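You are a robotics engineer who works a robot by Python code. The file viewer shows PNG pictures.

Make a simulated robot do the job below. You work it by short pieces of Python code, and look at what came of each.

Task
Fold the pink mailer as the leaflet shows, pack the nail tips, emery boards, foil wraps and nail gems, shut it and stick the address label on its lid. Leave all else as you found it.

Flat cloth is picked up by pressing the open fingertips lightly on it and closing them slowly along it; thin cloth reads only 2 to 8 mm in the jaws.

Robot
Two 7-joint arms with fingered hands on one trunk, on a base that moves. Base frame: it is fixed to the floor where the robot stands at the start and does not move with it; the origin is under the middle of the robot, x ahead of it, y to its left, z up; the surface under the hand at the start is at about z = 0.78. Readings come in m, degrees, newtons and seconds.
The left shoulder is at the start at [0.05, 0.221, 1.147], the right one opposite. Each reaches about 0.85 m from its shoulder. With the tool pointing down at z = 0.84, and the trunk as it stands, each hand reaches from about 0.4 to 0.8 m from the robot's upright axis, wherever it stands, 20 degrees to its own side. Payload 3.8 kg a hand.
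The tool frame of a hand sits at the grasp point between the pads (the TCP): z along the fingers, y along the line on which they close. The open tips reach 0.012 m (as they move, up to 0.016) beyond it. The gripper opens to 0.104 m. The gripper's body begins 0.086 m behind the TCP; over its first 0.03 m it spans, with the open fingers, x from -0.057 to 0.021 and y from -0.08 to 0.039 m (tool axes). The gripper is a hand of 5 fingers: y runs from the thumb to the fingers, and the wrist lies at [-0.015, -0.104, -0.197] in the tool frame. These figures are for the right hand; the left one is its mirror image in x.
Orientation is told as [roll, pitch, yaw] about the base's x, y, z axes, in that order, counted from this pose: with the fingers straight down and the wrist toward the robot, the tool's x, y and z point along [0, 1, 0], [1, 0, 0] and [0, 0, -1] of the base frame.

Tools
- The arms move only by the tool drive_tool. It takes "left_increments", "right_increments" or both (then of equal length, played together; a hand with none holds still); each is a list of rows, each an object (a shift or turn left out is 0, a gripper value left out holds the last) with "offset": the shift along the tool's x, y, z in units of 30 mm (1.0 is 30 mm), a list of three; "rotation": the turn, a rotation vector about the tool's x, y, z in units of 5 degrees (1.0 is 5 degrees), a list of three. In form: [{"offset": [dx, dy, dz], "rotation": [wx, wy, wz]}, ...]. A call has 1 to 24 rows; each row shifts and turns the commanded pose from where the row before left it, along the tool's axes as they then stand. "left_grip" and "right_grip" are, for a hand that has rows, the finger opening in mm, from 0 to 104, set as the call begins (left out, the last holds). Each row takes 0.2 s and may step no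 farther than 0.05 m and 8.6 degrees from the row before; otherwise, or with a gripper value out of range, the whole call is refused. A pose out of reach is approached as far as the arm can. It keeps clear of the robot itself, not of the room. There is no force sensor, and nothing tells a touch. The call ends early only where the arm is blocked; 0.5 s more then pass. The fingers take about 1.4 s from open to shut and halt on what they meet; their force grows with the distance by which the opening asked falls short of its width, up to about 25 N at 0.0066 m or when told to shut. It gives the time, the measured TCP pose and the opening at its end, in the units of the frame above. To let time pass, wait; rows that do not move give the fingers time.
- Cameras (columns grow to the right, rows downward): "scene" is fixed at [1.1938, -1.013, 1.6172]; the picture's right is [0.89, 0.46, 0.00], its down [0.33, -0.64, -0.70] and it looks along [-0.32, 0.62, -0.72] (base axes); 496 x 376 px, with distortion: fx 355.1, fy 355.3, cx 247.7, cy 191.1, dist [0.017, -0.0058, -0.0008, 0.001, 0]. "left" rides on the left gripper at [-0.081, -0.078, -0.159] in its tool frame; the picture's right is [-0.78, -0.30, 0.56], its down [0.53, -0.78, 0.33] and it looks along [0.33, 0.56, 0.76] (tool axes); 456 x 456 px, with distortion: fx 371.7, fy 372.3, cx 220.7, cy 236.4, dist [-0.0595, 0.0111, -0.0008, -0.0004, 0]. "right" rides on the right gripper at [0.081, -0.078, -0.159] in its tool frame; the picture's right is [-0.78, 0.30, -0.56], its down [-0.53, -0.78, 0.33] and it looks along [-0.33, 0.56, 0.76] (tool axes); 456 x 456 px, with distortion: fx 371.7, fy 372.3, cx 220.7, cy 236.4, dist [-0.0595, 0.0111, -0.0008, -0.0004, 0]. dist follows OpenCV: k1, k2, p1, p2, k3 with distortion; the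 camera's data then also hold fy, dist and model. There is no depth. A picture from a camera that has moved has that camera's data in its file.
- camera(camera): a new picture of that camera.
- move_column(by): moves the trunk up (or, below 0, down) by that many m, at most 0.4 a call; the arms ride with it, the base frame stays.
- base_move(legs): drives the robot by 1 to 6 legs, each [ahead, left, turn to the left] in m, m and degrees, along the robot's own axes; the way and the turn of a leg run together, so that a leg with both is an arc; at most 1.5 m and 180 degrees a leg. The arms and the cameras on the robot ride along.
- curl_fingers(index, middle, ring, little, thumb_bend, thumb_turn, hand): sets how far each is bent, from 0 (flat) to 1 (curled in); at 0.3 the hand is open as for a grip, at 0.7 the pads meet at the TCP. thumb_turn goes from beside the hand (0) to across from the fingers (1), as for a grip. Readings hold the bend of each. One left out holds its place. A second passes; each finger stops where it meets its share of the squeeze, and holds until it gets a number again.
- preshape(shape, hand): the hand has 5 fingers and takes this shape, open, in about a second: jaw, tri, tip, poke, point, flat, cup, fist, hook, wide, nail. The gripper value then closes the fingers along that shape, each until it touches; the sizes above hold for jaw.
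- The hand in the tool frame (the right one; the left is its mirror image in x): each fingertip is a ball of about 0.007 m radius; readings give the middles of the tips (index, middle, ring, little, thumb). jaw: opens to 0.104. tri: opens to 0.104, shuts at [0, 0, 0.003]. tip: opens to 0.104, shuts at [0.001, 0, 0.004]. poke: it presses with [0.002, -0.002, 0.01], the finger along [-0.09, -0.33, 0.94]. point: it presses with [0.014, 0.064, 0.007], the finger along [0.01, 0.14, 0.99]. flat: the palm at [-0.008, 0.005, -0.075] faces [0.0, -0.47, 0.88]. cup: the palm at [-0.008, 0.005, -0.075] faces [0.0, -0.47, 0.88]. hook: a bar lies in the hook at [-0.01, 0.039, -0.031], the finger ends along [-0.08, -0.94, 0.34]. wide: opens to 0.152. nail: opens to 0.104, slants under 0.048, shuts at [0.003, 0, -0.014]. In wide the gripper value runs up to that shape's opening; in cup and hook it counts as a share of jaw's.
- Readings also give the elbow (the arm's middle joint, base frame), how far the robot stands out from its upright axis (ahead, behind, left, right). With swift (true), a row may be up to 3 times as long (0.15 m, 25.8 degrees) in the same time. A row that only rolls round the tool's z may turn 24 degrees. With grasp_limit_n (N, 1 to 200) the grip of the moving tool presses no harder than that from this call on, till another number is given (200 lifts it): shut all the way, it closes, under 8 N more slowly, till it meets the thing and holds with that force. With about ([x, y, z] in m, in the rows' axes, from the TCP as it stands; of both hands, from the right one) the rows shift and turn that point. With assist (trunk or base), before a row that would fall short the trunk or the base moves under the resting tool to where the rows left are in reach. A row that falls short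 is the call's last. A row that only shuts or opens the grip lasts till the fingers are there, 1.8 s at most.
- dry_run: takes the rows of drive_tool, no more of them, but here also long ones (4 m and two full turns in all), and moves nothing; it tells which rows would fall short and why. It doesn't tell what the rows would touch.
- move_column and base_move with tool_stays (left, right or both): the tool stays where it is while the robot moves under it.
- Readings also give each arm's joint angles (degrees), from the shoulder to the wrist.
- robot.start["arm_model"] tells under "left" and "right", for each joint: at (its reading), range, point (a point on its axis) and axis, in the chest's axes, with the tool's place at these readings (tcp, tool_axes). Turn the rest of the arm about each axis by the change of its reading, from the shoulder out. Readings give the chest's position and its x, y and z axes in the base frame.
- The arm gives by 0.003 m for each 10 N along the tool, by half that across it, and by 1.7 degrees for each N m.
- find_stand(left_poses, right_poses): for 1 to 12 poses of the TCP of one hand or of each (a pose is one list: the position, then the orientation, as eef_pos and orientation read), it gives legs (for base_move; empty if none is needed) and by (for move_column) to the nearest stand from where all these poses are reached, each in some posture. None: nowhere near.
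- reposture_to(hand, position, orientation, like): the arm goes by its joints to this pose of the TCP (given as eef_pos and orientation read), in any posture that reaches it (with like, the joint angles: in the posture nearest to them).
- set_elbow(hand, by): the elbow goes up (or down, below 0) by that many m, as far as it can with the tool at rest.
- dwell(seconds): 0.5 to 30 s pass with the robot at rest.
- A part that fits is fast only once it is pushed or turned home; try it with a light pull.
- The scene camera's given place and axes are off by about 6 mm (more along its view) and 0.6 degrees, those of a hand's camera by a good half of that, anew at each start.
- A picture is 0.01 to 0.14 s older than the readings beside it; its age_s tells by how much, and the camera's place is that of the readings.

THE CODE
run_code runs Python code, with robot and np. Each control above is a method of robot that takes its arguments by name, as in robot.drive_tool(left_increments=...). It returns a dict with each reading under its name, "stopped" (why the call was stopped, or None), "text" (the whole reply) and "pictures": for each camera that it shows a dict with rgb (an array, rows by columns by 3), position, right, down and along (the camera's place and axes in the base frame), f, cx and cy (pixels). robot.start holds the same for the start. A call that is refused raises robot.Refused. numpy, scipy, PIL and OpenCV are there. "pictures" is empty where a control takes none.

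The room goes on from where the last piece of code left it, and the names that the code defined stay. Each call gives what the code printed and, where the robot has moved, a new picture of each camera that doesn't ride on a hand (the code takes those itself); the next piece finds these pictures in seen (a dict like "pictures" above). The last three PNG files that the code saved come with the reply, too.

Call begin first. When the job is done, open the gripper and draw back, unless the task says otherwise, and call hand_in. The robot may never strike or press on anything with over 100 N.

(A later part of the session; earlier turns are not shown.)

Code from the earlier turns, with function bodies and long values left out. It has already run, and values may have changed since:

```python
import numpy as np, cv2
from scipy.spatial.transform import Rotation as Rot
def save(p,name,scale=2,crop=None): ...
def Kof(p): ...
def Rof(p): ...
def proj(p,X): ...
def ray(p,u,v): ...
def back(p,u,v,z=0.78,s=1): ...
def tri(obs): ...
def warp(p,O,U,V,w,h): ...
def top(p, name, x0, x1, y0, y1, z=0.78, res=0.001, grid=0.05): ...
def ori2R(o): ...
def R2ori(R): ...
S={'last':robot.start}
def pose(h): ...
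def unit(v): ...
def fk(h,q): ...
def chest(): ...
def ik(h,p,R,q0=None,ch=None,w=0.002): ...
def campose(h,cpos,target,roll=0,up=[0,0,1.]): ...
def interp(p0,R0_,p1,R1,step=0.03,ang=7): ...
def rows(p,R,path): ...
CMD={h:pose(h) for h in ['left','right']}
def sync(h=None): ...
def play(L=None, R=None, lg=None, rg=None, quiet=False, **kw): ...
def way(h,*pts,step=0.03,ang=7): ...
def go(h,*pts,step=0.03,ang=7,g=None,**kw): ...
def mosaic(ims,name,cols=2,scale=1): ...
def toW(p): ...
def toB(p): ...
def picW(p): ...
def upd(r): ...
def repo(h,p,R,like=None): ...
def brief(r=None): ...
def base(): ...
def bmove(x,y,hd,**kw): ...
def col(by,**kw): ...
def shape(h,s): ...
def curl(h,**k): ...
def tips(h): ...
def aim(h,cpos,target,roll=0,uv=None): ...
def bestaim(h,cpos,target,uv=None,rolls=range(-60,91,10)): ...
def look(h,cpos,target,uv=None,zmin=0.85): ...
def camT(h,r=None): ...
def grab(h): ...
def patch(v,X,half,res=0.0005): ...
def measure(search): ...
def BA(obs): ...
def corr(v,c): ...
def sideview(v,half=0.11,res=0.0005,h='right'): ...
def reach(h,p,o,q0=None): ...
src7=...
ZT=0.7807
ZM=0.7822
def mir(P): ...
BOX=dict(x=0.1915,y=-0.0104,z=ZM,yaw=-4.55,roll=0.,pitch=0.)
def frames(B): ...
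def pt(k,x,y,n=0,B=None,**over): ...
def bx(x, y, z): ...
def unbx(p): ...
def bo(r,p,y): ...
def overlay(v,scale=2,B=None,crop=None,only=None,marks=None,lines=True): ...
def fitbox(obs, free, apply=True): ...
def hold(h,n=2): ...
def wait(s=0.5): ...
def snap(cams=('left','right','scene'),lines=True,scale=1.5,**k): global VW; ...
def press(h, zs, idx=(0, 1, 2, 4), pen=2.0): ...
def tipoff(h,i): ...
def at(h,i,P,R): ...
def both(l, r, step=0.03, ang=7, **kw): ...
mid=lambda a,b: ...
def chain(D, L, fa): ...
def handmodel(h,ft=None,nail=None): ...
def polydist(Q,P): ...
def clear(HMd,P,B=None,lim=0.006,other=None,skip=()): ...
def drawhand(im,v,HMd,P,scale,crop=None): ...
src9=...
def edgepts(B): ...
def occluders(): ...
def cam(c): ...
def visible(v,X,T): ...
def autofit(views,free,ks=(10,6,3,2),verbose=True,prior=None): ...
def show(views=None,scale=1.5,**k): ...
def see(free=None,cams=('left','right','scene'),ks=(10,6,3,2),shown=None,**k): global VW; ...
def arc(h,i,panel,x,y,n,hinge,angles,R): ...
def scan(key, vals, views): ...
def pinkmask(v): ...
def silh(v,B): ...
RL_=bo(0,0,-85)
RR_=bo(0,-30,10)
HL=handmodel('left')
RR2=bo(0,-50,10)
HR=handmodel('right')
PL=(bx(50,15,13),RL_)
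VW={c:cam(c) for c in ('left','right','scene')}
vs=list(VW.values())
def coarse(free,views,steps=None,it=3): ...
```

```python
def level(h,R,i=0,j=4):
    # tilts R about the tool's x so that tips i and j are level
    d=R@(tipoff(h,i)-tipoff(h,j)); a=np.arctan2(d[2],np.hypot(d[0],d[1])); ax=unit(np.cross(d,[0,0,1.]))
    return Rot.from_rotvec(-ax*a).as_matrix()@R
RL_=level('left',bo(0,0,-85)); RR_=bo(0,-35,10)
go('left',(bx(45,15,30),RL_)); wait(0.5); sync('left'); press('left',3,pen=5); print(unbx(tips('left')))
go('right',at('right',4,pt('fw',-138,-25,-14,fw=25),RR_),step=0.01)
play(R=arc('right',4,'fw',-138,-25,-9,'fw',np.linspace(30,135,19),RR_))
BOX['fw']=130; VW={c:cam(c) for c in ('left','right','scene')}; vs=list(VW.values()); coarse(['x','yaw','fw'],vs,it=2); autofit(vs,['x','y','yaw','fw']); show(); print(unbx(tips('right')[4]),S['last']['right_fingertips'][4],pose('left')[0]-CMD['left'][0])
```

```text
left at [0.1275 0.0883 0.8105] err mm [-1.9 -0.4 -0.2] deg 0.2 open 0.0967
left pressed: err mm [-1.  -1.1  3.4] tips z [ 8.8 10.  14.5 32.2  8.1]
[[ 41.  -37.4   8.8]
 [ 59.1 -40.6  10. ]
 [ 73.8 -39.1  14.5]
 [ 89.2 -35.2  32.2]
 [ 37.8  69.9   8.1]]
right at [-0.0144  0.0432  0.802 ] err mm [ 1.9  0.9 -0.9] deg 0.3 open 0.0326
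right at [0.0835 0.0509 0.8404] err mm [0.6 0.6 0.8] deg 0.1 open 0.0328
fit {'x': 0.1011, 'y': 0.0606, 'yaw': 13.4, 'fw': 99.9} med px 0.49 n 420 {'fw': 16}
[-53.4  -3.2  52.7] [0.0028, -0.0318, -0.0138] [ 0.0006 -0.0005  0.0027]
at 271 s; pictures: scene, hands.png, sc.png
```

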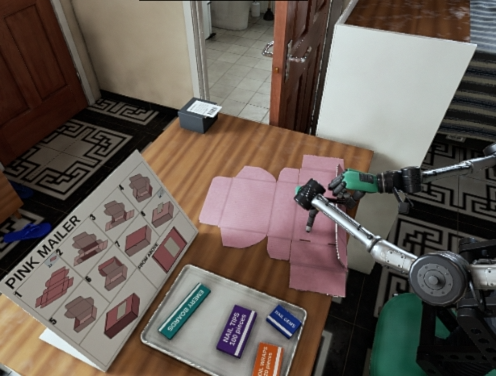

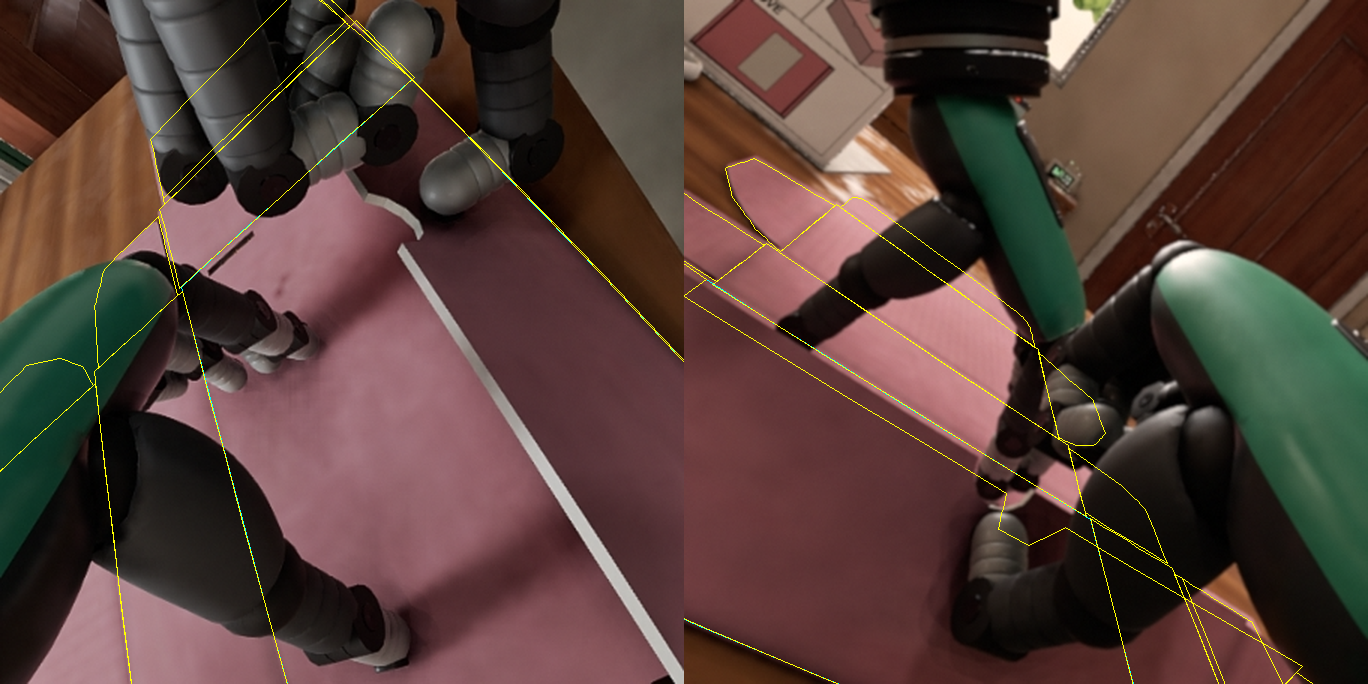

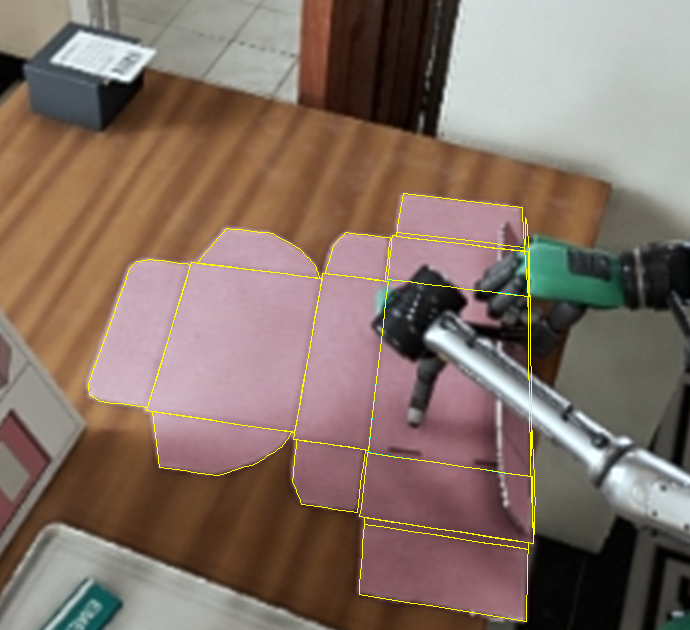

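```python
BOX['fw']=123; autofit(vs,['x','y','yaw','fw'],ks=(6,3,2)); print(unbx(tips('left')))
HL=handmodel('left'); HR=handmodel('right'); PL=pose('left'); RR_=CMD['right'][1]
for a in (125,135,145,155):
    P=at('right',4,pt('fw',-134,-20,-9,fw=a),RR_); B=dict(BOX,fw=a)
    print(a,clear(HR,P,B,other=(HL,PL)),clear(HL,PL,B,skip=('base','table','bw')))
```

```text
fit {'x': 0.1008, 'y': 0.0608, 'yaw': 13.4, 'fw': 121.8} med px 0.48 n 458 {'fw': 37}
[[ 23.6 -31.1   7.8]
 [ 39.  -35.9  10.5]
 [ 55.9 -37.3  13.7]
 [ 71.6 -35.9  31.5]
 [ 35.2  76.7   8. ]]
125 {'t3-fw': 0.2} {}
135 {'t3-fw': 0.2} {}
145 {'t3-fw': 0.2, 'm2-hand': 1.8, 'm1-hand': 0.8, 'i1-hand': 2.4, 'i2-hand': 3.4} {}
155 {'t3-fw': 0.2, 't2-fw': 3.4, 'm2-hand': -3.4, 'm1-hand': -4.4, 'i1-hand': -1.9, 'i2-hand': -0.9} {}
at 271 s; pictures: none, as the robot has not moved
```

```python
RR2=bo(0,-42,5)
go('right',at('right',4,pt('fw',-134,-20,-9,fw=124),RR2),step=0.006)
play(R=arc('right',4,'fw',-134,-20,-9,'fw',np.linspace(127,143,5),RR2)); wait(1)
BOX['fw']=141; VW={c:cam(c) for c in ('left','right','scene')}; autofit(list(VW.values()),['x','y','yaw','fw'])
play(R=arc('right',4,'fw',-134,-20,-10,'fw',np.linspace(135,45,10),RR2))
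for t in (0.5,3):
    wait(t); VW={c:cam(c) for c in ('left','right','scene')}; vs=list(VW.values()); scan('fw',np.arange(40,130,4),vs); autofit(vs,['x','y','yaw','fw'])
show()
```

```text
right at [0.0889 0.0381 0.8459] err mm [ 1.1  0.9 -0.4] deg 0.3 open 0.0331
right at [0.1025 0.0436 0.8382] err mm [-0.5  0.9  2.4] deg 0.2 open 0.0327
fit {'x': 0.1065, 'y': 0.0598, 'yaw': 15.8, 'fw': 135.5} med px 0.47 n 466 {'fw': 41}
right at [0.025  0.0195 0.8246] err mm [ 1.4  1.8 -0.9] deg 0.3 open 0.033
fit {'x': 0.1056, 'y': 0.0587, 'yaw': 15.3, 'fw': 101.7} med px 0.85 n 551 {'fw': 60}
fit {'x': 0.1068, 'y': 0.0594, 'yaw': 15.4, 'fw': 100.6} med px 0.61 n 551 {'fw': 60}
at 281 s; pictures: scene, hands.png, sc.png
```

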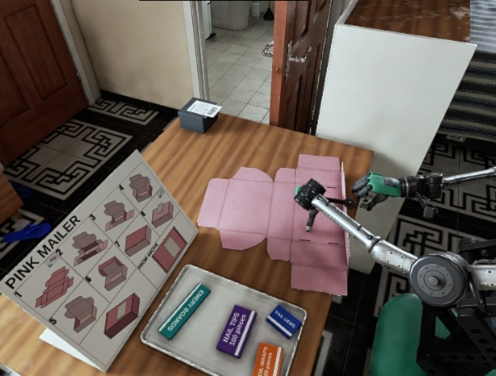

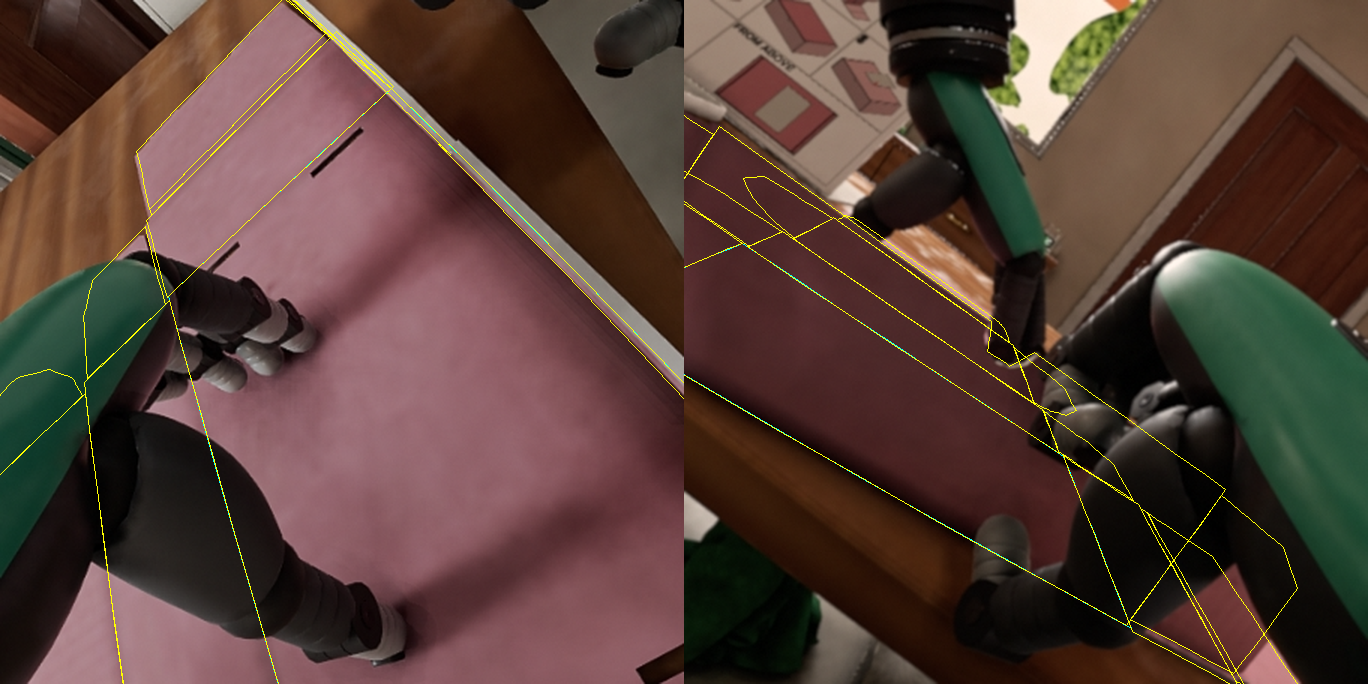

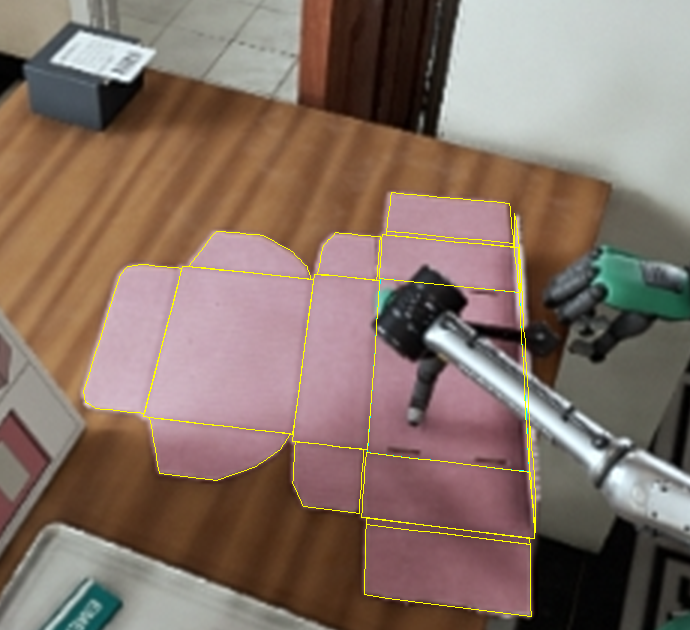

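```python
src7=src7.replace("hp3=np.array([hp[0],hp[1],0])/1000;","hp3=np.array([hp[0],hp[1],B.get('hn',0.)])/1000;")
ns={}; exec(src7[src7.index('def frames'):src7.index('def pt(')])
src9=src9.replace("""    return X,D,T
def occl""","""    if v is not None:
        for k in PAN:
            n=T[k][0][:,2]; X[EK==k]+=n*0.0015*np.sign(n@(v['position']-T[k][1]))
    return X,D,T
def occl""").replace("def edgepts(B):","def edgepts(B,v=None):").replace("""        X,D,T=edgepts(B); data=[]
        for v,im in zip(views,ims):
""","""        data=[]
        for v,im in zip(views,ims):
            X,D,T=edgepts(B,v)
""").replace("""Xb=edgepts(Bb)[0]
            return np.concatenate([((proj(v,Xb[i])-u)*n).sum(1)*w for v,i,u,n,w in data]""","""Xb=edgepts(Bb)[0]
            return np.concatenate([((proj(v,Xb[i]+o)-u)*n).sum(1)*w for (v,i,u,n,w),o in zip(data,offs)]""").replace("        def f(x):\n            Bb=","        offs=[(edgepts(B,d[0])[0]-edgepts(B)[0])[d[1]] for d in data]\n        def f(x):\n            Bb=").replace("_cam=cam\n","_cam=globals().get('_cam',cam)\n")
exec(src9); open('h9.py','w').write(src9)
o=src7[src7.index('def overlay'):src7.index('SCROP=')].replace("P=np.c_[np.array(P),np.zeros(len(P))]/1000@R.T+t","P=np.c_[np.array(P),np.full(len(P),1.5*np.sign(R[:,2]@(v['position']-t)))]/1000@R.T+t"); exec(o)
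BOX['hn']=0.
both([CMD['left'][0]+[0,0,0.12]],[CMD['right'][0]+[-0.02,-0.02,0.05]])
bmove(-0.39,0.13,0) if False else None
v1=look('left',[0.0,0.36,1.0],bx(-50,100,30),uv=(290,170)); v2=look('left',[0.16,0.36,1.02],bx(-40,80,30),uv=(290,170)); v3=cam('right'); v4=cam('scene')
autofit([v1,v2,v3,v4],['x','y','z','yaw','fw','eFL','eFR','hn'],ks=(6,3,2,1.5)); show({'a':v1,'b':v2})
```

```text
left at [0.1287 0.0875 0.9081] err mm [ 0.9 -0.3 -1.5] deg 0.2 open 0.0951
right at [ 0.0055 -0.0024  0.8735] err mm [ 1.8 -0.1 -2. ] deg 0.2 open 0.033
Traceback (most recent call last):
  File "code52", line 22, in <module>
    v1=look('left',[0.0,0.36,1.0],bx(-50,100,30),uv=(290,170)); v2=look('left',[0.16,0.36,1.02],bx(-40,80,30),uv=(290,170)); v3=cam('right'); v4=cam('scene')
RuntimeError: too low [0.0062 0.2736 0.826 ]
at 282 s; pictures: scene
```

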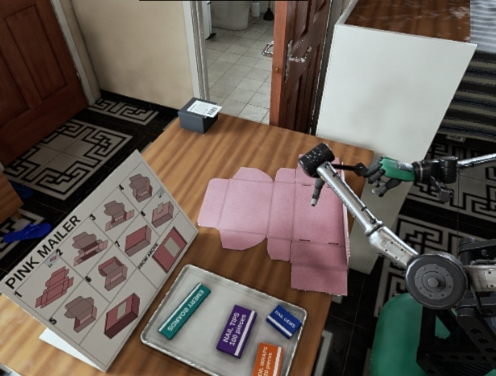

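```python
src10=r'''
OTH={'left':'right','right':'left'}
def check(h,path,lim=0.004,skip=(),HMd=None,B=None,start=True):
    HMd=HMd or handmodel(h); o=(handmodel(OTH[h]),pose(OTH[h])); bad={}
    fine=[]; a=CMD[h] if start else path[0]
    for w in path: fine+=interp(*a,*w,0.012,4); a=w
    for j,P in enumerate(fine):
        for k,d in clear(HMd,P,B,lim,other=o,skip=skip).items():
            if k not in bad or d<bad[k][0]: bad[k]=(d,'%d/%d'%(j+1,len(fine)))
    return bad
def mv(h,*pts,lim=0.004,skip=(),step=0.03,ang=7,**kw):
    w=way(h,*pts,step=step,ang=ang); bad=check(h,w,lim,skip)
    if bad: raise RuntimeError('would touch %s'%bad)
    return play(L=w,**kw) if h=='left' else play(R=w,**kw)
def look(h,cpos,target,uv=None,via=()):
    b=bestaim(h,cpos,target,uv)
    if b is None: raise RuntimeError('no pose')
    mv(h,*via,(b[1],b[2]),lim=0.012,quiet=True); wait(0.5); return cam(h)
'''
exec(src10); open('h10.py','w').write(src10)
v1=look('left',[-0.02,0.36,1.09],bx(-50,100,30),uv=(290,170)); v2=look('left',[0.14,0.36,1.09],bx(-40,80,30),uv=(290,170)); v3=cam('right'); v4=cam('scene')
autofit([v1,v2,v3,v4],['x','y','z','yaw','fw','eFL','eFR','hn'],ks=(6,3,2,1.5)); show({'a':v1,'b':v2})
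```

```text
fit {'x': 0.1096, 'y': 0.0615, 'z': 0.7826, 'yaw': 15.9, 'fw': 94.1, 'eFL': -2.2, 'eFR': -1.4, 'hn': -0.7} med px 0.33 n 780 {'fw': 136, 'eFL': 73, 'eFR': 82}
at 288 s; pictures: scene, hands.png
```

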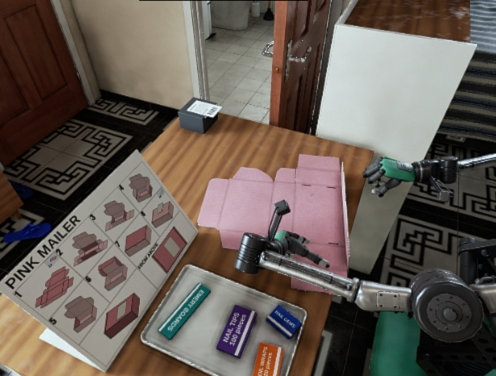

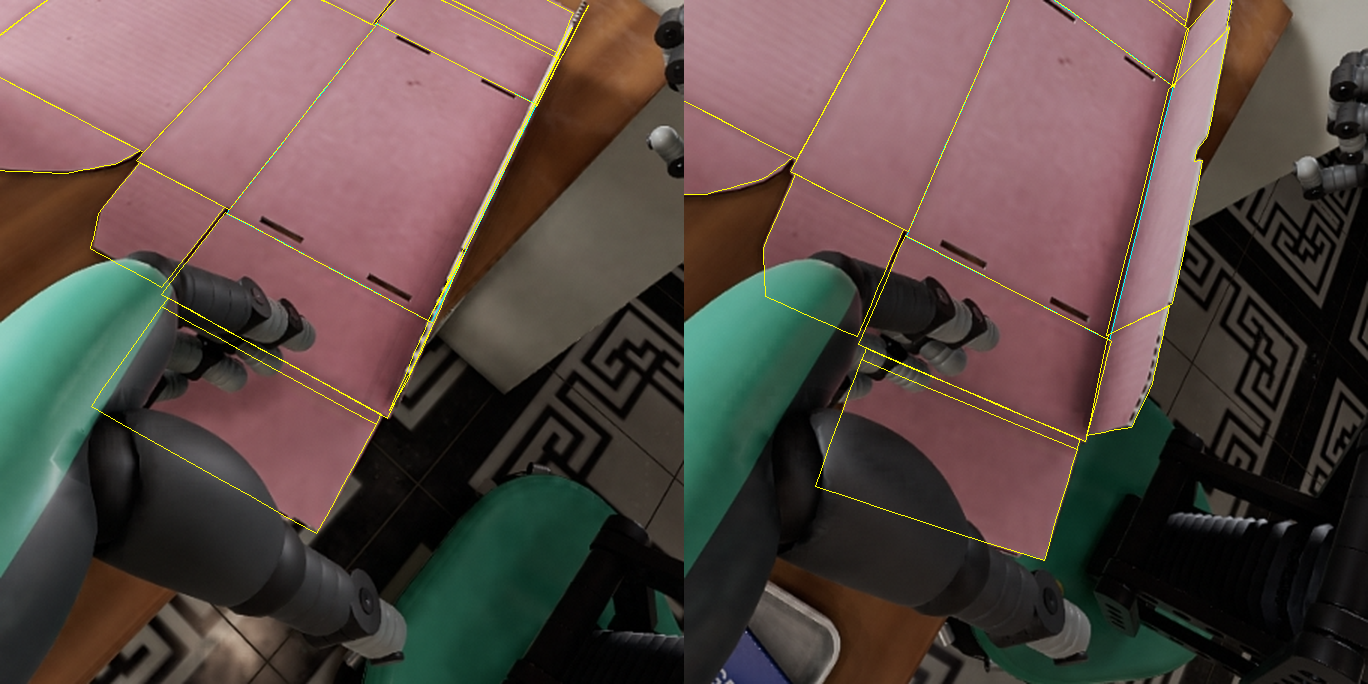

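```python
BOX.update(hn=0.,z=ZM)
mv('right',([0.03,-0.03,0.93],bo(0,-10,0)),quiet=True)
bmove(-0.39,0.13,0)
shape('right','jaw'); shape('left','nail'); play(L=hold('left'),R=hold('right'),lg=48,rg=42,quiet=True); wait(1)
curl('left',index=0.97); wait(0.5)
HL=handmodel('left'); HR=handmodel('right'); print(S['last']['left_fingertips'],S['last']['right_fingertips'])
RR_=bo(0,0,0); PR=at('right',4,bx(-87,50,11),RR_); print(clear(HR,PR,lim=0.012),ik('right',*PR)[:3])
for yw in (-59,-90):
  RL_=bo(0,0,yw)
  for xy in ((194,170),(225,180)):
    PL=at('left',4,bx(*xy,9),RL_); print(yw,xy,PL[0],clear(HL,PL,lim=0.01),ik('left',*PL)[:3])
```

```text
base [-0.3912  0.1242  0.    ] None []
[[-0.0047, -0.0081, -0.0412], [0.0095, -0.0039, -0.0476], [0.0251, -0.0066, -0.0555], [0.0359, -0.0078, -0.0622], [-0.0008, -0.0309, -0.0141]] [[0.0058, 0.0275, 0.0038], [-0.0107, 0.0279, 0.0038], [-0.027, 0.0292, 0.001], [-0.0419, 0.0313, -0.0112], [-0.0005, -0.028, 0.0024]]
{'t3-base': 5.7, 'r3-base': 2.4, 'i2-base': 11.2, 'm2-base': 9.7, 'i3-base': -0.4, 'm3-base': -0.4, 't3-fw': 2.8, 't1-fw': 11.9, 't3-table': 3.7, 'i3-table': 2.6, 'm3-table': 2.6, 'r3-table': 5.4} (array([ 25.8936,  30.0358, -53.7396, 113.6651,   9.6216, -72.5634,  44.2939]), np.float64(3.743011361250632e-06), np.float64(0.001510445170069233))
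-59 (194, 170) [0.2727 0.2576 0.7756] {'t3-flL': 2.3, 't3-table': 1.7, 't2-table': 7.9} (array([ 58.2665,  14.1724, -44.5649,  39.4022,  64.6249, -50.0102, -38.4375]), np.float64(6.471173520531115e-06), np.float64(0.0013130839390470325))
-59 (225, 180) [0.2998 0.2757 0.7756] {'t3-flL': 1.5, 't3-table': 1.7, 't2-table': 7.9} (array([ 69.4896,   4.9098, -43.8478,  11.1094,  74.9691, -46.2885, -56.9075]), np.float64(0.0033998722195687017), np.float64(0.8664710069015962))
-90 (194, 170) [0.2589 0.2486 0.7756] {'t3-flL': 2.3, 't3-table': 1.7, 't2-table': 7.9} (array([ 69.9797,   4.5693, -46.8386,  11.0218,  84.7192, -62.0287, -85.5824]), np.float64(0.007925612691600923), np.float64(2.31232822795496))
-90 (225, 180) [0.2859 0.2667 0.7756] {'t3-flL': 1.5, 't3-table': 1.7, 't2-table': 7.9} (array([ 70.7199,   6.1291, -51.0368,  10.9855,  89.3641, -59.1824, -86.9593]), np.float64(0.020761473628040265), np.float64(5.929477682789724))
at 298 s; pictures: scene
```

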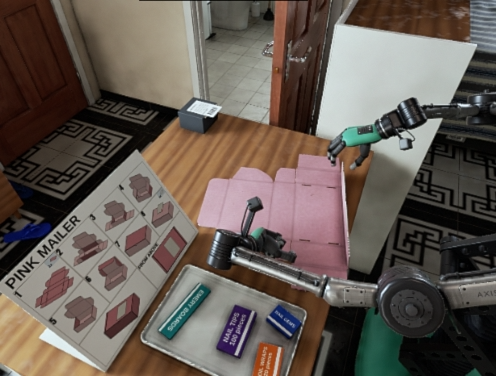

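```python
col(-0.05) if False else None
shape('left','flat'); wait(0.5); print(S['last']['left_fingertips'],S['last']['left_bend'])
HL=handmodel('left')
for pit in (-15,-25):
  RL_=bo(0,pit,-90)
  print('pitch',pit,'tips rel index',np.round((np.array(S['last']['left_fingertips'])-tipoff('left',0))@(Rot.from_euler('z',-BOX['yaw'],degrees=True).as_matrix()@RL_).T*1000))
  for a in (10,30,60,90,110,128):
    P=at('left',0,pt('bw',190,120,-10,bw=a),RL_); B=dict(BOX,bw=a); q=ik('left',*P)
    print(a,np.round(P[0],3),clear(HL,P,B,other=(HR,PR)),clear(HR,PR,B,skip=('base','table','fw')),np.round(q[0]),round(q[1],4))
```

```text
[[-0.0124, 0.0962, -0.024], [0.0108, 0.106, -0.0187], [0.0323, 0.098, -0.0243], [0.0554, 0.0763, -0.0357], [-0.0401, 0.0564, -0.0462]] [0.0, 0.0, 0.0, 0.0, 0.7, 0.0]
pitch -15 tips rel index [[  0.   0.   0.]
 [ 23. -11.  -3.]
 [ 45.  -2.   1.]
 [ 68.  22.   6.]
 [-28.  44.  11.]]
10 [0.248 0.316 0.744] {'m2-lid': 3.8, 'm3-lid': 3.9, 'r1-flL': -2.7, 'r3-flL': -2.5, 'r2-flL': -8.6, 'l2-flL': -8.0, 'l3-flL': -7.0, 'i2-flL': -5.3, 'm2-flL': -8.4, 'l1-flL': 1.6, 'i3-flL': -5.6, 'm1-flL': 0.0, 'm3-flL': -3.6, 'i3-table': 4.4, 'm3-table': 1.8, 'r3-table': 5.1} {} [  63.   13.  -32.   11.   92.  -66. -105.] 0.0151
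30 [0.238 0.313 0.782] {'r1-flL': -7.5, 'r2-flL': -0.5, 'l2-flL': 2.7, 'i1-flL': 5.2, 'i2-flL': -7.2, 'm2-flL': -9.4, 'l1-flL': 0.2, 'i3-flL': -6.2, 'm1-flL': -10.4, 'm3-flL': 5.0} {} [  65.   13.  -30.   11.   89.  -71. -101.] 0.0027
60 [0.201 0.303 0.827] {'m1-flL': 1.4, 'i3-flL': -5.4, 'i1-flL': -6.3, 'i2-flL': -9.0} {} [ 47.  25. -26.  56.  85. -74. -77.] 0.0
90 [0.148 0.287 0.848] {'i3-flL': 1.5, 'i1-flL': 0.6, 'i2-flL': 0.9} {} [ 34.  31. -22.  79.  84. -73. -66.] 0.0
110 [0.11  0.277 0.844] {'t3-flL': 3.1, 'i3-flL': 1.5, 't2-flL': 5.9, 'i2-flL': 5.8} {} [ 26.  34. -20.  90.  83. -71. -62.] 0.0
128 [0.079 0.268 0.83 ] {'i3-flL': 1.5, 't2-flL': 0.6, 't3-flL': -4.7} {} [ 20.  35. -19.  96.  81. -69. -60.] 0.0
pitch -25 tips rel index [[  0.   0.   0.]
 [ 23. -11.  -1.]
 [ 45.  -2.   1.]
 [ 68.  23.   2.]
 [-28.  45.   3.]]
10 [0.25  0.306 0.73 ] {'m2-lid': 5.4, 'm3-lid': 3.7, 'r1-flL': -8.8, 'r3-flL': -0.5, 'r2-flL': -8.8, 'l2-flL': -9.4, 'i1-flL': 3.6, 'l3-flL': -1.6, 'i2-flL': -6.9, 'm2-flL': -9.3, 'l1-flL': -6.8, 'i3-flL': -5.9, 'm1-flL': -4.7, 'm3-flL': -3.2, 'i3-table': 4.4, 'm3-table': 3.7, 'r3-table': 5.4, 'wrist-tray': -3.9, 'palm-tray': -0.8} {} [  58.   13.  -18.   11.   90.  -66. -112.] 0.0245
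30 [0.24  0.304 0.768] {'r1-flL': 1.7, 'r2-flL': 4.9, 'i1-flL': 0.1, 'i2-flL': -8.5, 'm2-flL': -5.4, 'i3-flL': -7.5, 'm1-flL': -9.4, 'm3-flL': 5.4} {} [  61.   13.  -20.   11.   92.  -71. -109.] 0.011
60 [0.204 0.293 0.813] {'i3-flL': -4.6, 'i1-flL': -9.5, 'i2-flL': -9.4} {} [ 45.  22. -19.  47.  91. -74. -89.] 0.0
90 [0.151 0.278 0.833] {'i3-flL': 1.5, 'i1-flL': 0.6, 'i2-flL': 0.9} {} [ 31.  26. -15.  73.  89. -73. -76.] 0.0
110 [0.113 0.267 0.83 ] {'i3-flL': 1.5, 'i2-flL': 5.3} {} [ 22.  27. -13.  84.  88. -72. -73.] 0.0
128 [0.082 0.258 0.815] {'i3-flL': 1.5, 't3-flL': 1.0} {} [ 15.  27. -11.  90.  86. -70. -72.] 0.0
at 300 s; pictures: scene
```

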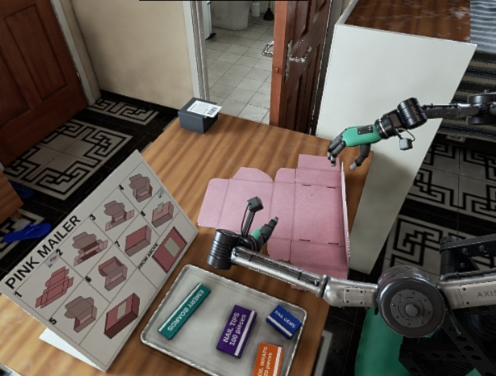

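```python
curl('left',thumb_bend=0.1); wait(0.5); print(S['last']['left_fingertips'])
bmove(-0.36,0.13,0)
RR_=bo(0,4,0); G=pt('fw',-76-45,35,0)
mv('right',(G+[0,0,0.075],RR_)); wait(0.5); sync('right')
mv('right',(G,RR_),step=0.015)
play(R=hold('right',3),rg=0); wait(0.7); print(S['last']['right_opening'],unbx(tips('right')))
mv('left',at('left',0,bx(150,230,90),bo(0,-18,-90)),lim=0.01)
see(['x','y','yaw','fw'],shown=('left','scene')); brief()
```

```text
[[-0.0104, 0.0955, -0.0249], [0.0108, 0.106, -0.0187], [0.0326, 0.0977, -0.0235], [0.0554, 0.0763, -0.0357], [-0.1086, -0.0374, -0.0848]]
base [-0.3587  0.1361 -0.2   ] None []
right at [0.0304 0.077  0.9029] err mm [0.4 1.8 0.8] deg 0.3 open 0.0422
right at [0.0304 0.0744 0.8245] err mm [ 0.4 -0.8 -2.6] deg 0.3 open 0.0422
right at [0.0301 0.0746 0.8246] err mm [ 0.1 -0.6 -2.5] deg 0.6 open 0.0
0.0 [[-70.2  39.6  40.2]
 [-70.1  23.4  41. ]
 [-70.2   7.5  44.5]
 [-69.7  -8.1  56.4]
 [-82.   35.1  41.3]]
left at [0.1761 0.4067 0.8158] err mm [-2.   0.1 -1.7] deg 0.4 open 0.1658
fit {'x': 0.1047, 'y': 0.0577, 'yaw': 13.9, 'fw': 93.5} med px 0.49 n 693 {'fw': 34}
t 312.7 stopped None base [-0.359  0.136 -0.2  ] chest [-0.362  0.133  1.202]
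  left [0.1761 0.4067 0.8158] [  0.1 -17.8 -74.5] open 0.1658 q [35.4, 36.2, -16.3, 61.6, 93.7, -79.9, -85.1] elb [-0.172  0.519  1.009]
  right [0.0302 0.0745 0.8247] [ 0.1  4.  16.3] open 0.0 q [25.8, 37.0, -52.6, 124.9, 16.4, -80.3, 45.6] elb [-0.219 -0.246  0.974]
at 313 s; pictures: scene, hands.png, sc.png
```

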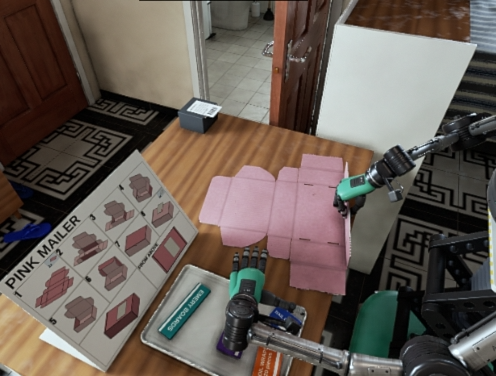

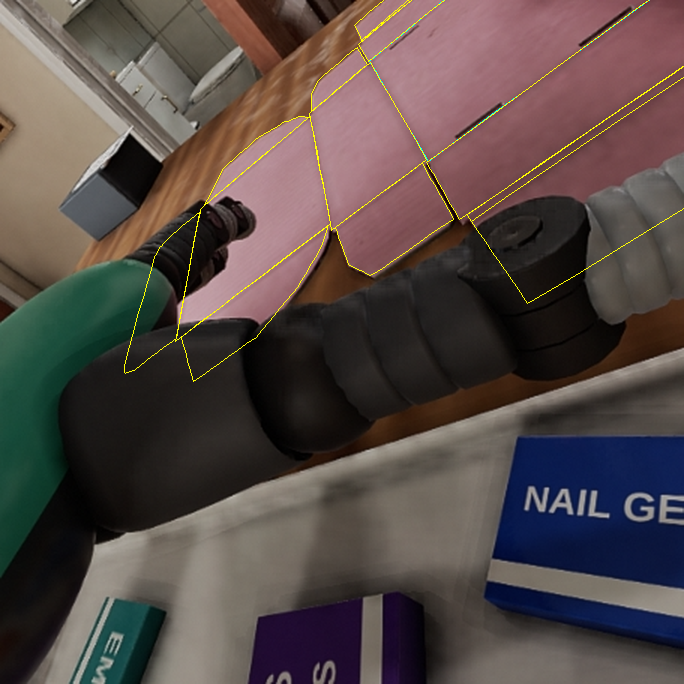

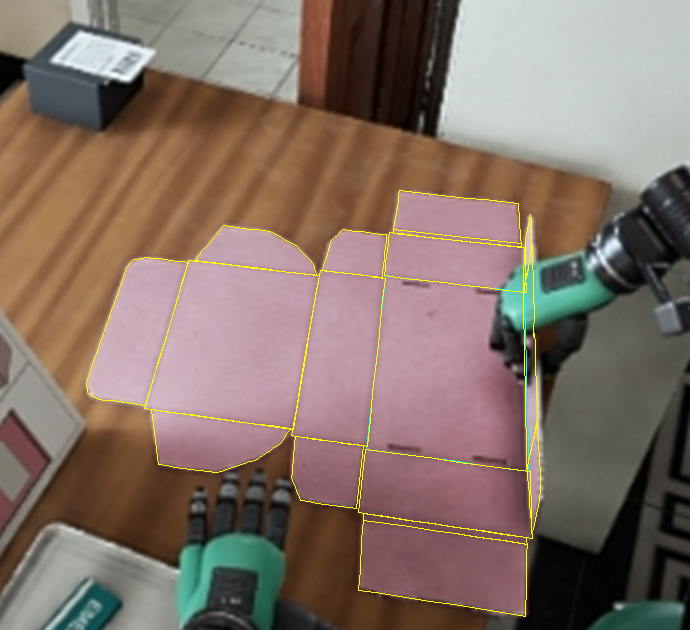

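```python
p0,Rr0=CMD['right']; ay=Rot.from_euler('z',BOX['yaw'],degrees=True).as_matrix()[:,1]
go('right',(p0+[0,0,0.07],Rot.from_rotvec(ay*np.radians(6)).as_matrix()@Rr0),step=0.012); print(S['last']['right_elbow'])
if S['last']['right_elbow'][1]<-0.25: upd(robot.set_elbow(hand='right',by=-0.05)); print(S['last']['right_elbow'])
go('right',(p0+[0,0,0.14],Rot.from_rotvec(ay*np.radians(12)).as_matrix()@Rr0),step=0.012); print(S['last']['right_elbow'])
BOX.update(z=ZM+0.112,pitch=18,x=BOX['x']-0.015,y=BOX['y']-0.004,bw=4)
VW={c:cam(c) for c in ('left','right','scene')}; vs=list(VW.values())
coarse(['x','z','pitch','bw','fw'],vs,it=2); autofit(vs,['x','y','z','yaw','pitch','roll','fw','bw','lid','owL','owR']); show({k:VW[k] for k in ('left','scene')})
```

```text
right at [0.0301 0.0729 0.897 ] err mm [ 0.1 -2.3 -0.1] deg 0.4 open 0.0
[-0.1765 -0.2295  0.9838]
right at [0.029  0.0753 0.9677] err mm [-1.   0.1  0.6] deg 0.4 open 0.0
[-0.1283 -0.2107  1.0144]
fit {'x': 0.0891, 'y': 0.0532, 'z': 0.8953, 'yaw': 11.8, 'pitch': 18.0, 'roll': -0.4, 'fw': 89.2, 'bw': -0.0, 'lid': -0.1, 'owL': 0.5, 'owR': 1.4} med px 0.42 n 674 {'fw': 23, 'bw': 0, 'lid': 0, 'owL': 48, 'owR': 14}
at 316 s; pictures: scene, hands.png, sc.png
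```

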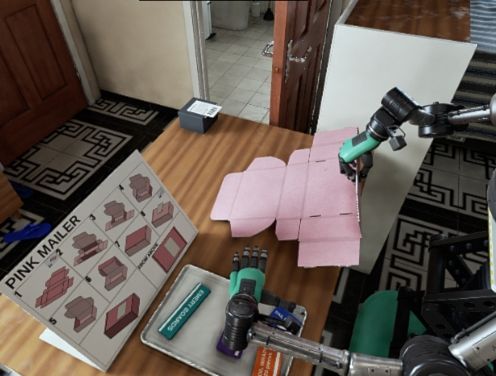

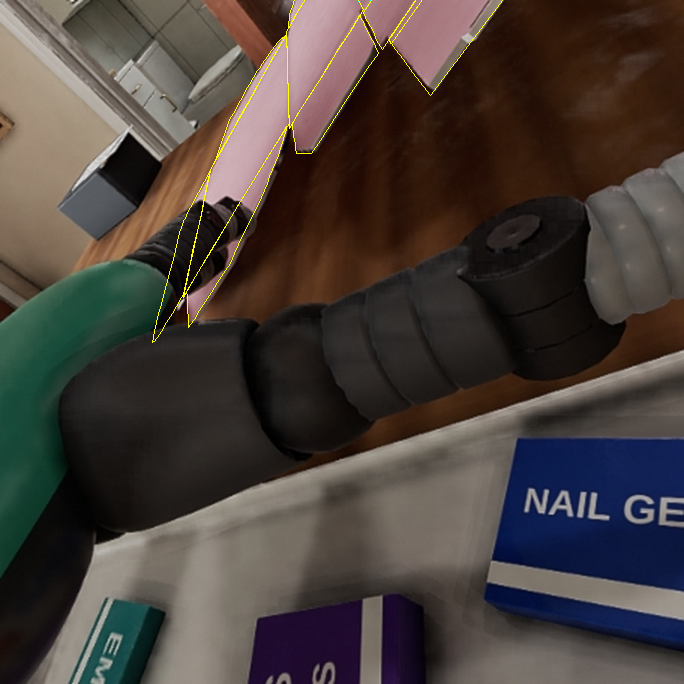

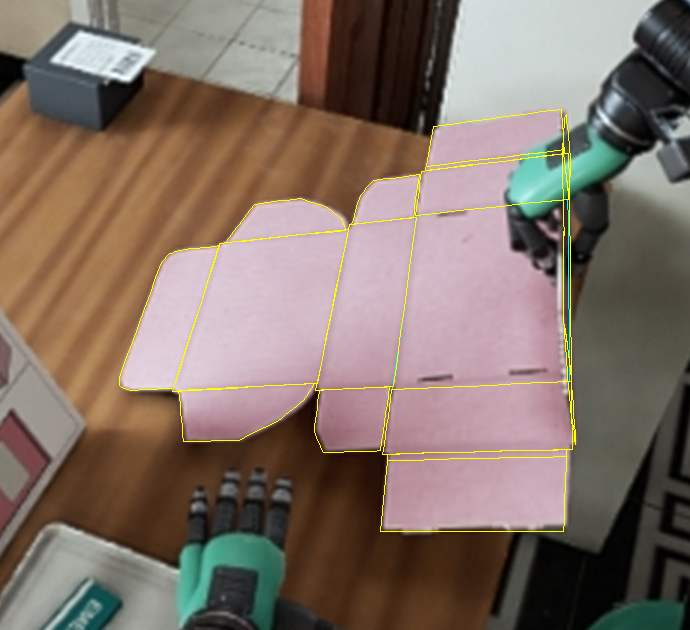

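```python
RL_=bo(0,-20,-90)
def onT(p,z): p=np.array(p); p[2]=ZT+z/1000; return p
P1=at('left',0,onT(pt('lid',178,225,0),16),RL_); P2=at('left',0,onT(pt('lid',178,115,0),16),RL_)
print(ik('left',*P1)[:3],ik('left',*P2)[:3]); print(check('left',[P1,P2],lim=0.012))
mv('left',P1,P2,step=0.02,lim=0.003)
see(shown=('left','scene'))
```

```text
(array([  57.5591,   21.1145,  -21.0459,   11.704 ,   90.0451,  -81.3867, -114.4596]), np.float64(0.0008694748407940468), np.float64(0.2745883992160703)) (array([  52.515 ,   14.2245,  -23.2767,   24.9967,   88.4312,  -72.7921, -102.6102]), np.float64(3.53811440417716e-05), np.float64(0.010445405148875566))
{'t3-tray': (-0.6, '7/17'), 'i3-table': (9.0, '7/17'), 'm3-table': (2.5, '7/17'), 'r3-table': (8.4, '7/17'), 't1-tray': (5.3, '7/17'), 't2-tray': (1.9, '7/17'), 'r3-flL': (10.1, '13/17'), 'r2-flL': (-1.5, '15/17'), 'r1-flL': (-6.9, '17/17'), 'l3-flL': (-4.0, '15/17'), 'l2-flL': (-8.4, '15/17'), 'm2-flL': (6.2, '15/17'), 'm1-flL': (-2.3, '17/17'), 'i1-flL': (2.8, '17/17'), 'i2-flL': (4.1, '17/17'), 'l1-flL': (-4.9, '17/17'), 'palm-flL': (10.1, '17/17')}
Traceback (most recent call last):
  File "code58", line 6, in <module>
    mv('left',P1,P2,step=0.02,lim=0.003)
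    ~~^^^^^^^^^^^^^^^^^^^^^^^^^^^^^^^^^^
RuntimeError: would touch {'m3-table': (2.5, '10/22'), 't3-tray': (-0.6, '10/22'), 't2-tray': (1.9, '10/22'), 'l3-flL': (-4.0, '19/22'), 'l2-flL': (-8.4, '20/22'), 'r1-flL': (-6.9, '22/22'), 'r2-flL': (-1.5, '20/22'), 'l1-flL': (-4.9, '21/22'), 'm1-flL': (-2.3, '22/22'), 'i1-flL': (2.8, '22/22')}
at 316 s; pictures: none, as the robot has not moved
```

```python
HL=handmodel('left'); oR=(handmodel('right'),pose('right')); res=[]
for xf in (140,155,170):
  for pit in (-15,-20,-25):
    for rl in (0,6,12):
      for z in (16,22,28,34):
        R=Rot.from_rotvec(ay*np.radians(rl)).as_matrix()@bo(0,pit,-85)
        m=20
        for y in (200,160,125):
            P=at('left',0,onT(pt('lid',xf,y,0),z),R); c=clear(HL,P,lim=0.02); m=min([m]+list(c.values()))
        res.append((m,xf,pit,rl,z,round(ik('left',*P)[1],4) if m>4 else None))
res.sort(key=lambda a:-a[0]); print(*res[:14],sep='\n')
```

```text
(5.0, 140, -25, 12, 28, np.float64(0.0))
(3.9, 140, -20, 12, 22, None)
(1.7, 140, -20, 0, 16, None)
(1.2, 140, -20, 6, 22, None)
(1.0, 140, -25, 12, 22, None)
(1.0, 155, -25, 12, 22, None)
(0.9, 140, -20, 12, 28, None)
(0.7, 140, -25, 6, 22, None)
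(0.7, 140, -25, 6, 28, None)
(0.3, 170, -25, 12, 22, None)
(0.1, 140, -20, 6, 16, None)
(-0.4, 140, -15, 12, 22, None)
(-0.5, 140, -25, 12, 34, None)
(-0.5, 155, -25, 6, 22, None)
at 316 s; pictures: none, as the robot has not moved
```

```python
go('right',(p0+[0.01,0.005,0.195],Rot.from_rotvec(ay*np.radians(18)).as_matrix()@Rr0),step=0.012); print(S['last']['right_elbow'])
BOX.update(z=BOX['z']+0.045,pitch=25.5,x=BOX['x']-0.0,y=BOX['y']+0.004)
VW={c:cam(c) for c in ('left','right','scene')}; vs=list(VW.values())
coarse(['x','z','pitch','fw'],vs,it=2); autofit(vs,['x','y','z','yaw','pitch','roll','fw']); show({k:VW[k] for k in ('scene',)})
res=[]
for xf in (140,155,170):
  for pit in (-20,-25):
    for rl in (6,12,18):
      for z in (22,28,34,40):
        R=Rot.from_rotvec(ay*np.radians(rl)).as_matrix()@bo(0,pit,-85)
        m=20
        for y in (200,160,125):
            P=at('left',0,onT(pt('lid',xf,y,0),z),R); c=clear(HL,P,lim=0.02); m=min([m]+list(c.values()))
        res.append((m,xf,pit,rl,z,round(ik('left',*P)[1],4) if m>4 else None))
res.sort(key=lambda a:-a[0]); print(*res[:12],sep='\n')
```

```text
right at [0.0392 0.0792 1.0215] err mm [-0.8 -1.  -0.6] deg 0.6 open 0.0
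[-0.0828 -0.2006  1.0703]
fit {'x': 0.0905, 'y': 0.0553, 'z': 0.9429, 'yaw': 11.6, 'pitch': 26.1, 'roll': -0.0, 'fw': 74.5} med px 0.47 n 593 {'fw': 14}
(13.7, 140, -25, 18, 40, np.float64(0.0))
(12.9, 140, -25, 12, 34, np.float64(0.0))
(10.4, 140, -20, 18, 34, np.float64(0.0))
(9.9, 140, -20, 12, 28, np.float64(0.0))
(9.3, 140, -20, 6, 28, np.float64(0.0))
(9.0, 140, -25, 6, 34, np.float64(0.0))
(8.8, 140, -20, 12, 34, np.float64(0.0))
(8.8, 140, -20, 18, 40, np.float64(0.0))
(8.6, 140, -25, 12, 40, np.float64(0.0))
(8.6, 140, -25, 18, 34, np.float64(0.0))
(8.6, 155, -25, 18, 34, np.float64(0.0))
(8.3, 155, -20, 12, 28, np.float64(0.0))
at 318 s; pictures: scene, sc.png
```

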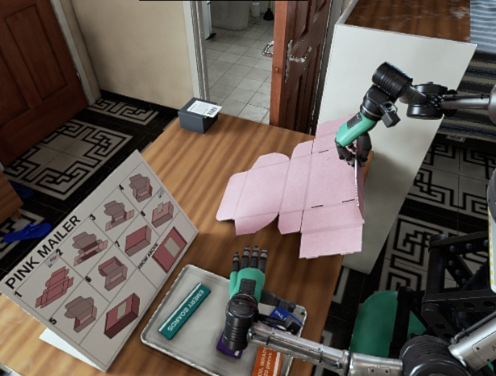

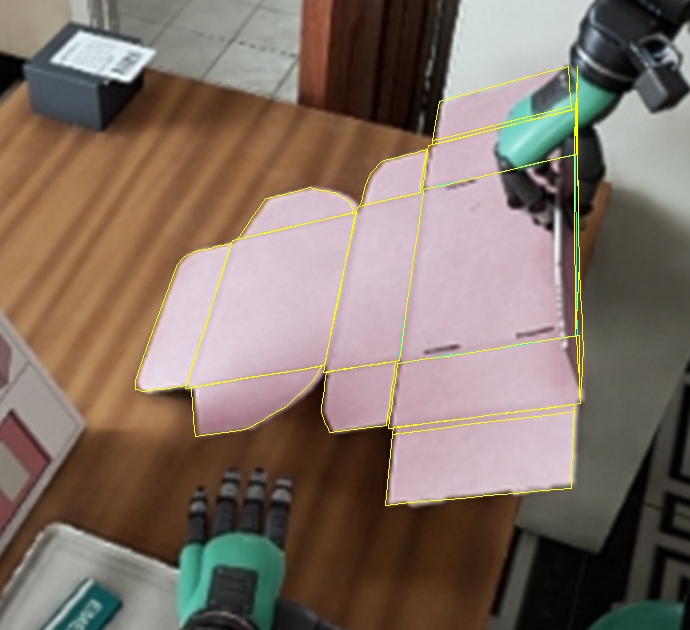

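```python
BOX['fw']=92
R=Rot.from_rotvec(ay*np.radians(12)).as_matrix()@bo(0,-25,-85)
mv('left',at('left',0,onT(pt('lid',140,225,0),40),R),at('left',0,onT(pt('lid',140,125,0),34),R),step=0.02,lim=0.003)
Bold=dict(BOX,x=0.1047,y=0.0577,z=ZM,yaw=13.9,pitch=0,roll=0)
def carry(Bnew,Bold,P):
    Ro,to=frames(Bold)['base']; Rn,tn=frames(Bnew)['base']; Q=Rn@Ro.T; return (tn+Q@(P[0]-to),Q@P[1])
Bmid=dict(BOX,x=0.088,y=0.055,yaw=13,roll=0,pitch=8,z=ZM+0.075)
Bend=dict(BOX,x=0.088,y=0.055,yaw=14,roll=0,pitch=-8,z=ZM+0.0115)
HL=handmodel('left')
RL_=Rot.from_euler('z',14,degrees=True).as_matrix()@ori2R([0,-22,-85])
Pm=at('left',0,onT(pt('lid',175,125,0,B=Bmid),25),Rot.from_rotvec(ay*np.radians(5)).as_matrix()@RL_); Pe=at('left',0,onT(pt('lid',190,125,0,B=Bend),20),Rot.from_rotvec(ay*np.radians(2)).as_matrix()@RL_)
print(clear(HL,Pm,Bmid,lim=0.012),clear(HL,Pe,Bend,lim=0.012),ik('left',*Pe)[:3],carry(Bend,Bold,(p0,Rr0))[0])
```

```text
left at [0.1659 0.2744 0.7514] err mm [ 2.2 -1.3 -0.3] deg 0.2 open 0.1658
{'r1-flL': -6.7, 'r3-flL': 7.3, 'r2-flL': -4.3, 'l2-flL': -8.0, 'i1-flL': -3.1, 'l3-flL': -0.9, 'i2-flL': -5.1, 'm2-flL': -5.3, 'l1-flL': -2.4, 'i3-flL': 4.5, 'm1-flL': -7.6, 'm3-flL': 9.7, 'm3-table': 11.5} {'t3-inL': 1.9, 'r1-flL': -6.0, 'r3-flL': 8.9, 'r2-flL': -3.5, 'l2-flL': -3.5, 'i1-flL': -2.4, 'l3-flL': 5.3, 'i2-flL': -8.1, 'm2-flL': -8.6, 'l1-flL': -3.7, 'i3-flL': -3.2, 'm1-flL': -9.9, 'm3-flL': 6.8, 'm3-table': 7.6, 'r3-table': 11.0} (array([ 45.2736,  18.8684, -22.1174,  36.4883,  91.7212, -69.0224, -94.5485]), np.float64(9.445574672526895e-06), np.float64(0.0026880826217778333)) [0.0079 0.071  0.8286]
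at 320 s; pictures: scene
```

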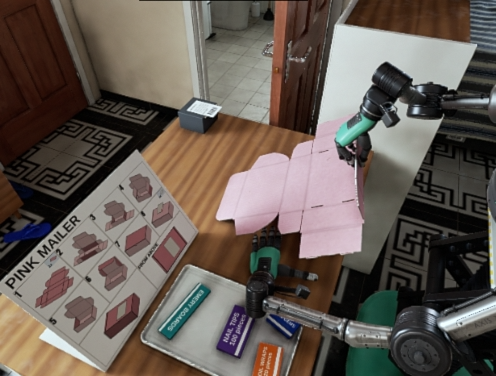

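```python
RL_=Rot.from_euler('z',14,degrees=True).as_matrix()@ori2R([0,-22,-91])
Bmid=dict(BOX,x=0.088,y=0.055,yaw=13,roll=0,pitch=9,z=ZM+0.095)
Bend=dict(BOX,x=0.088,y=0.055,yaw=14,roll=0,pitch=-10,z=ZM+0.015)
Pm=at('left',0,onT(pt('lid',175,132,0,B=Bmid),26),Rot.from_rotvec(ay*np.radians(6)).as_matrix()@RL_); Pe=at('left',0,onT(pt('lid',200,132,0,B=Bend),20),Rot.from_rotvec(ay*np.radians(2)).as_matrix()@RL_)
print(clear(HL,Pm,Bmid,lim=0.012),clear(HL,Pe,Bend,lim=0.012),ik('left',*Pe)[:3])
both([Pm,Pe],[carry(Bmid,Bold,(p0,Rr0)),carry(Bend,Bold,(p0,Rr0))],step=0.012,ang=3); print(S['last']['right_elbow'])
BOX.update(Bend); VW={c:cam(c) for c in ('left','right','scene')}; vs=list(VW.values())
coarse(['x','z','pitch','roll'],vs,it=2); autofit(vs,['x','y','z','yaw','pitch','roll','fw','bw','flL']); show()
```

```text
{'r1-flL': 8.8, 'r2-flL': 11.1, 'l2-flL': 5.4, 'i1-flL': 7.7, 'i2-flL': 8.7, 'm2-flL': 10.2, 'l1-flL': 4.4, 'm1-flL': 7.6} {'r1-flL': 7.7, 'r2-flL': 10.2, 'l2-flL': 8.8, 'i1-flL': -6.4, 'i2-flL': -5.4, 'm2-flL': 4.2, 'l1-flL': 7.8, 'i3-flL': 8.6, 'm1-flL': 0.4, 'm3-table': 7.7, 'r3-table': 11.0} (array([  59.3904,   13.7489,  -23.6069,   11.0269,   91.9347,  -73.8277, -109.1345]), np.float64(0.007073505348765939), np.float64(2.179585325443857))
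NOTE: ['left hand out of reach, approached as far as the arm can: row 11 (row 11: the arm is stretched; short by 0.004 m and 0.0 degrees)']
STOPPED: None
left [0.2157 0.3006 0.7472] [ -5.8 -21.7 -74.6]
right [0.0154 0.0733 0.8968] [ 0.3  6.8 15.4]
Traceback (most recent call last):
  File "code62", line 7, in <module>
    both([Pm,Pe],[carry(Bmid,Bold,(p0,Rr0)),carry(Bend,Bold,(p0,Rr0))],step=0.012,ang=3); print(S['last']['right_elbow'])
    ~~~~^^^^^^^^^^^^^^^^^^^^^^^^^^^^^^^^^^^^^^^^^^^^^^^^^^^^^^^^^^^^^^^^^^^^^^^^^^^^^^^^
  File "code39", line 13, in both
    return play(L=L,R=R,**kw)
RuntimeError: move fell short
at 323 s; pictures: scene
```

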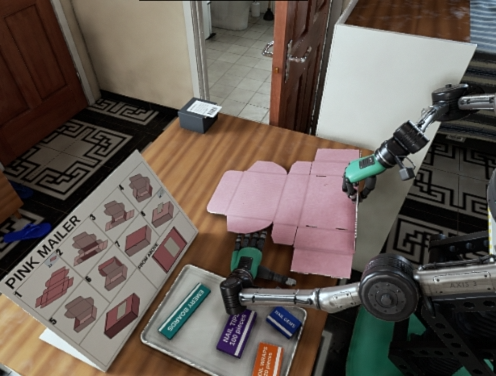

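```python
print(S['last']['right_elbow'])
col(-0.05,tool_stays='both'); brief()
print(ik('left',*Pe)[:3], ik('right',*carry(Bend,Bold,(p0,Rr0)))[3][3])
both([Pe],[carry(Bend,Bold,(p0,Rr0))],step=0.012,ang=3); print(S['last']['right_elbow'])
BOX.update(Bend); VW={c:cam(c) for c in ('left','right','scene')}; vs=list(VW.values())
coarse(['x','z','pitch','roll'],vs,it=2); autofit(vs,['x','y','z','yaw','pitch','roll','fw','bw','flL']); show()
```

```text
[-0.1539 -0.2719  1.0465]
chest [-0.3463  0.1333  1.1543] [-0.224, 0.232] None
t 324.6 stopped None base [-0.359  0.136 -0.2  ] chest [-0.346  0.133  1.154]
  left [0.2148 0.3005 0.7481] [ -5.8 -21.8 -74.6] open 0.1658 q [46.1, 24.5, -23.6, 51.0, 93.0, -77.0, -83.6] elb [-0.12   0.463  0.951]
  right [0.0148 0.0729 0.8981] [ 0.3  6.8 15.4] open 0.0 q [54.8, 42.5, -58.8, 137.3, 39.9, -96.8, 59.7] elb [-0.127 -0.266  1.002]
(array([ 50.9633,  22.1101, -23.7318,  41.1309,  92.6424, -76.6456, -91.4365]), np.float64(4.731154925915593e-06), np.float64(0.0014684546188656936)) [-0.1818 -0.2967  0.9854]
NOTE: ['stopped in row 5 (right hand): the arm was blocked; the commanded pose is now the measured one']
STOPPED: stopped in row 5 (right hand): the arm was blocked; the commanded pose is now the measured one
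left [0.2263 0.3067 0.7426] [ -3.9 -21.9 -75.3]
right [0.0118 0.0893 0.8648] [-0.4  0.2 16.1]
Traceback (most recent call last):
  File "code63", line 5, in <module>
    both([Pe],[carry(Bend,Bold,(p0,Rr0))],step=0.012,ang=3); print(S['last']['right_elbow'])
    ~~~~^^^^^^^^^^^^^^^^^^^^^^^^^^^^^^^^^^^^^^^^^^^^^^^^^^^
  File "code39", line 13, in both
    return play(L=L,R=R,**kw)
RuntimeError: move fell short
at 327 s; pictures: scene
```

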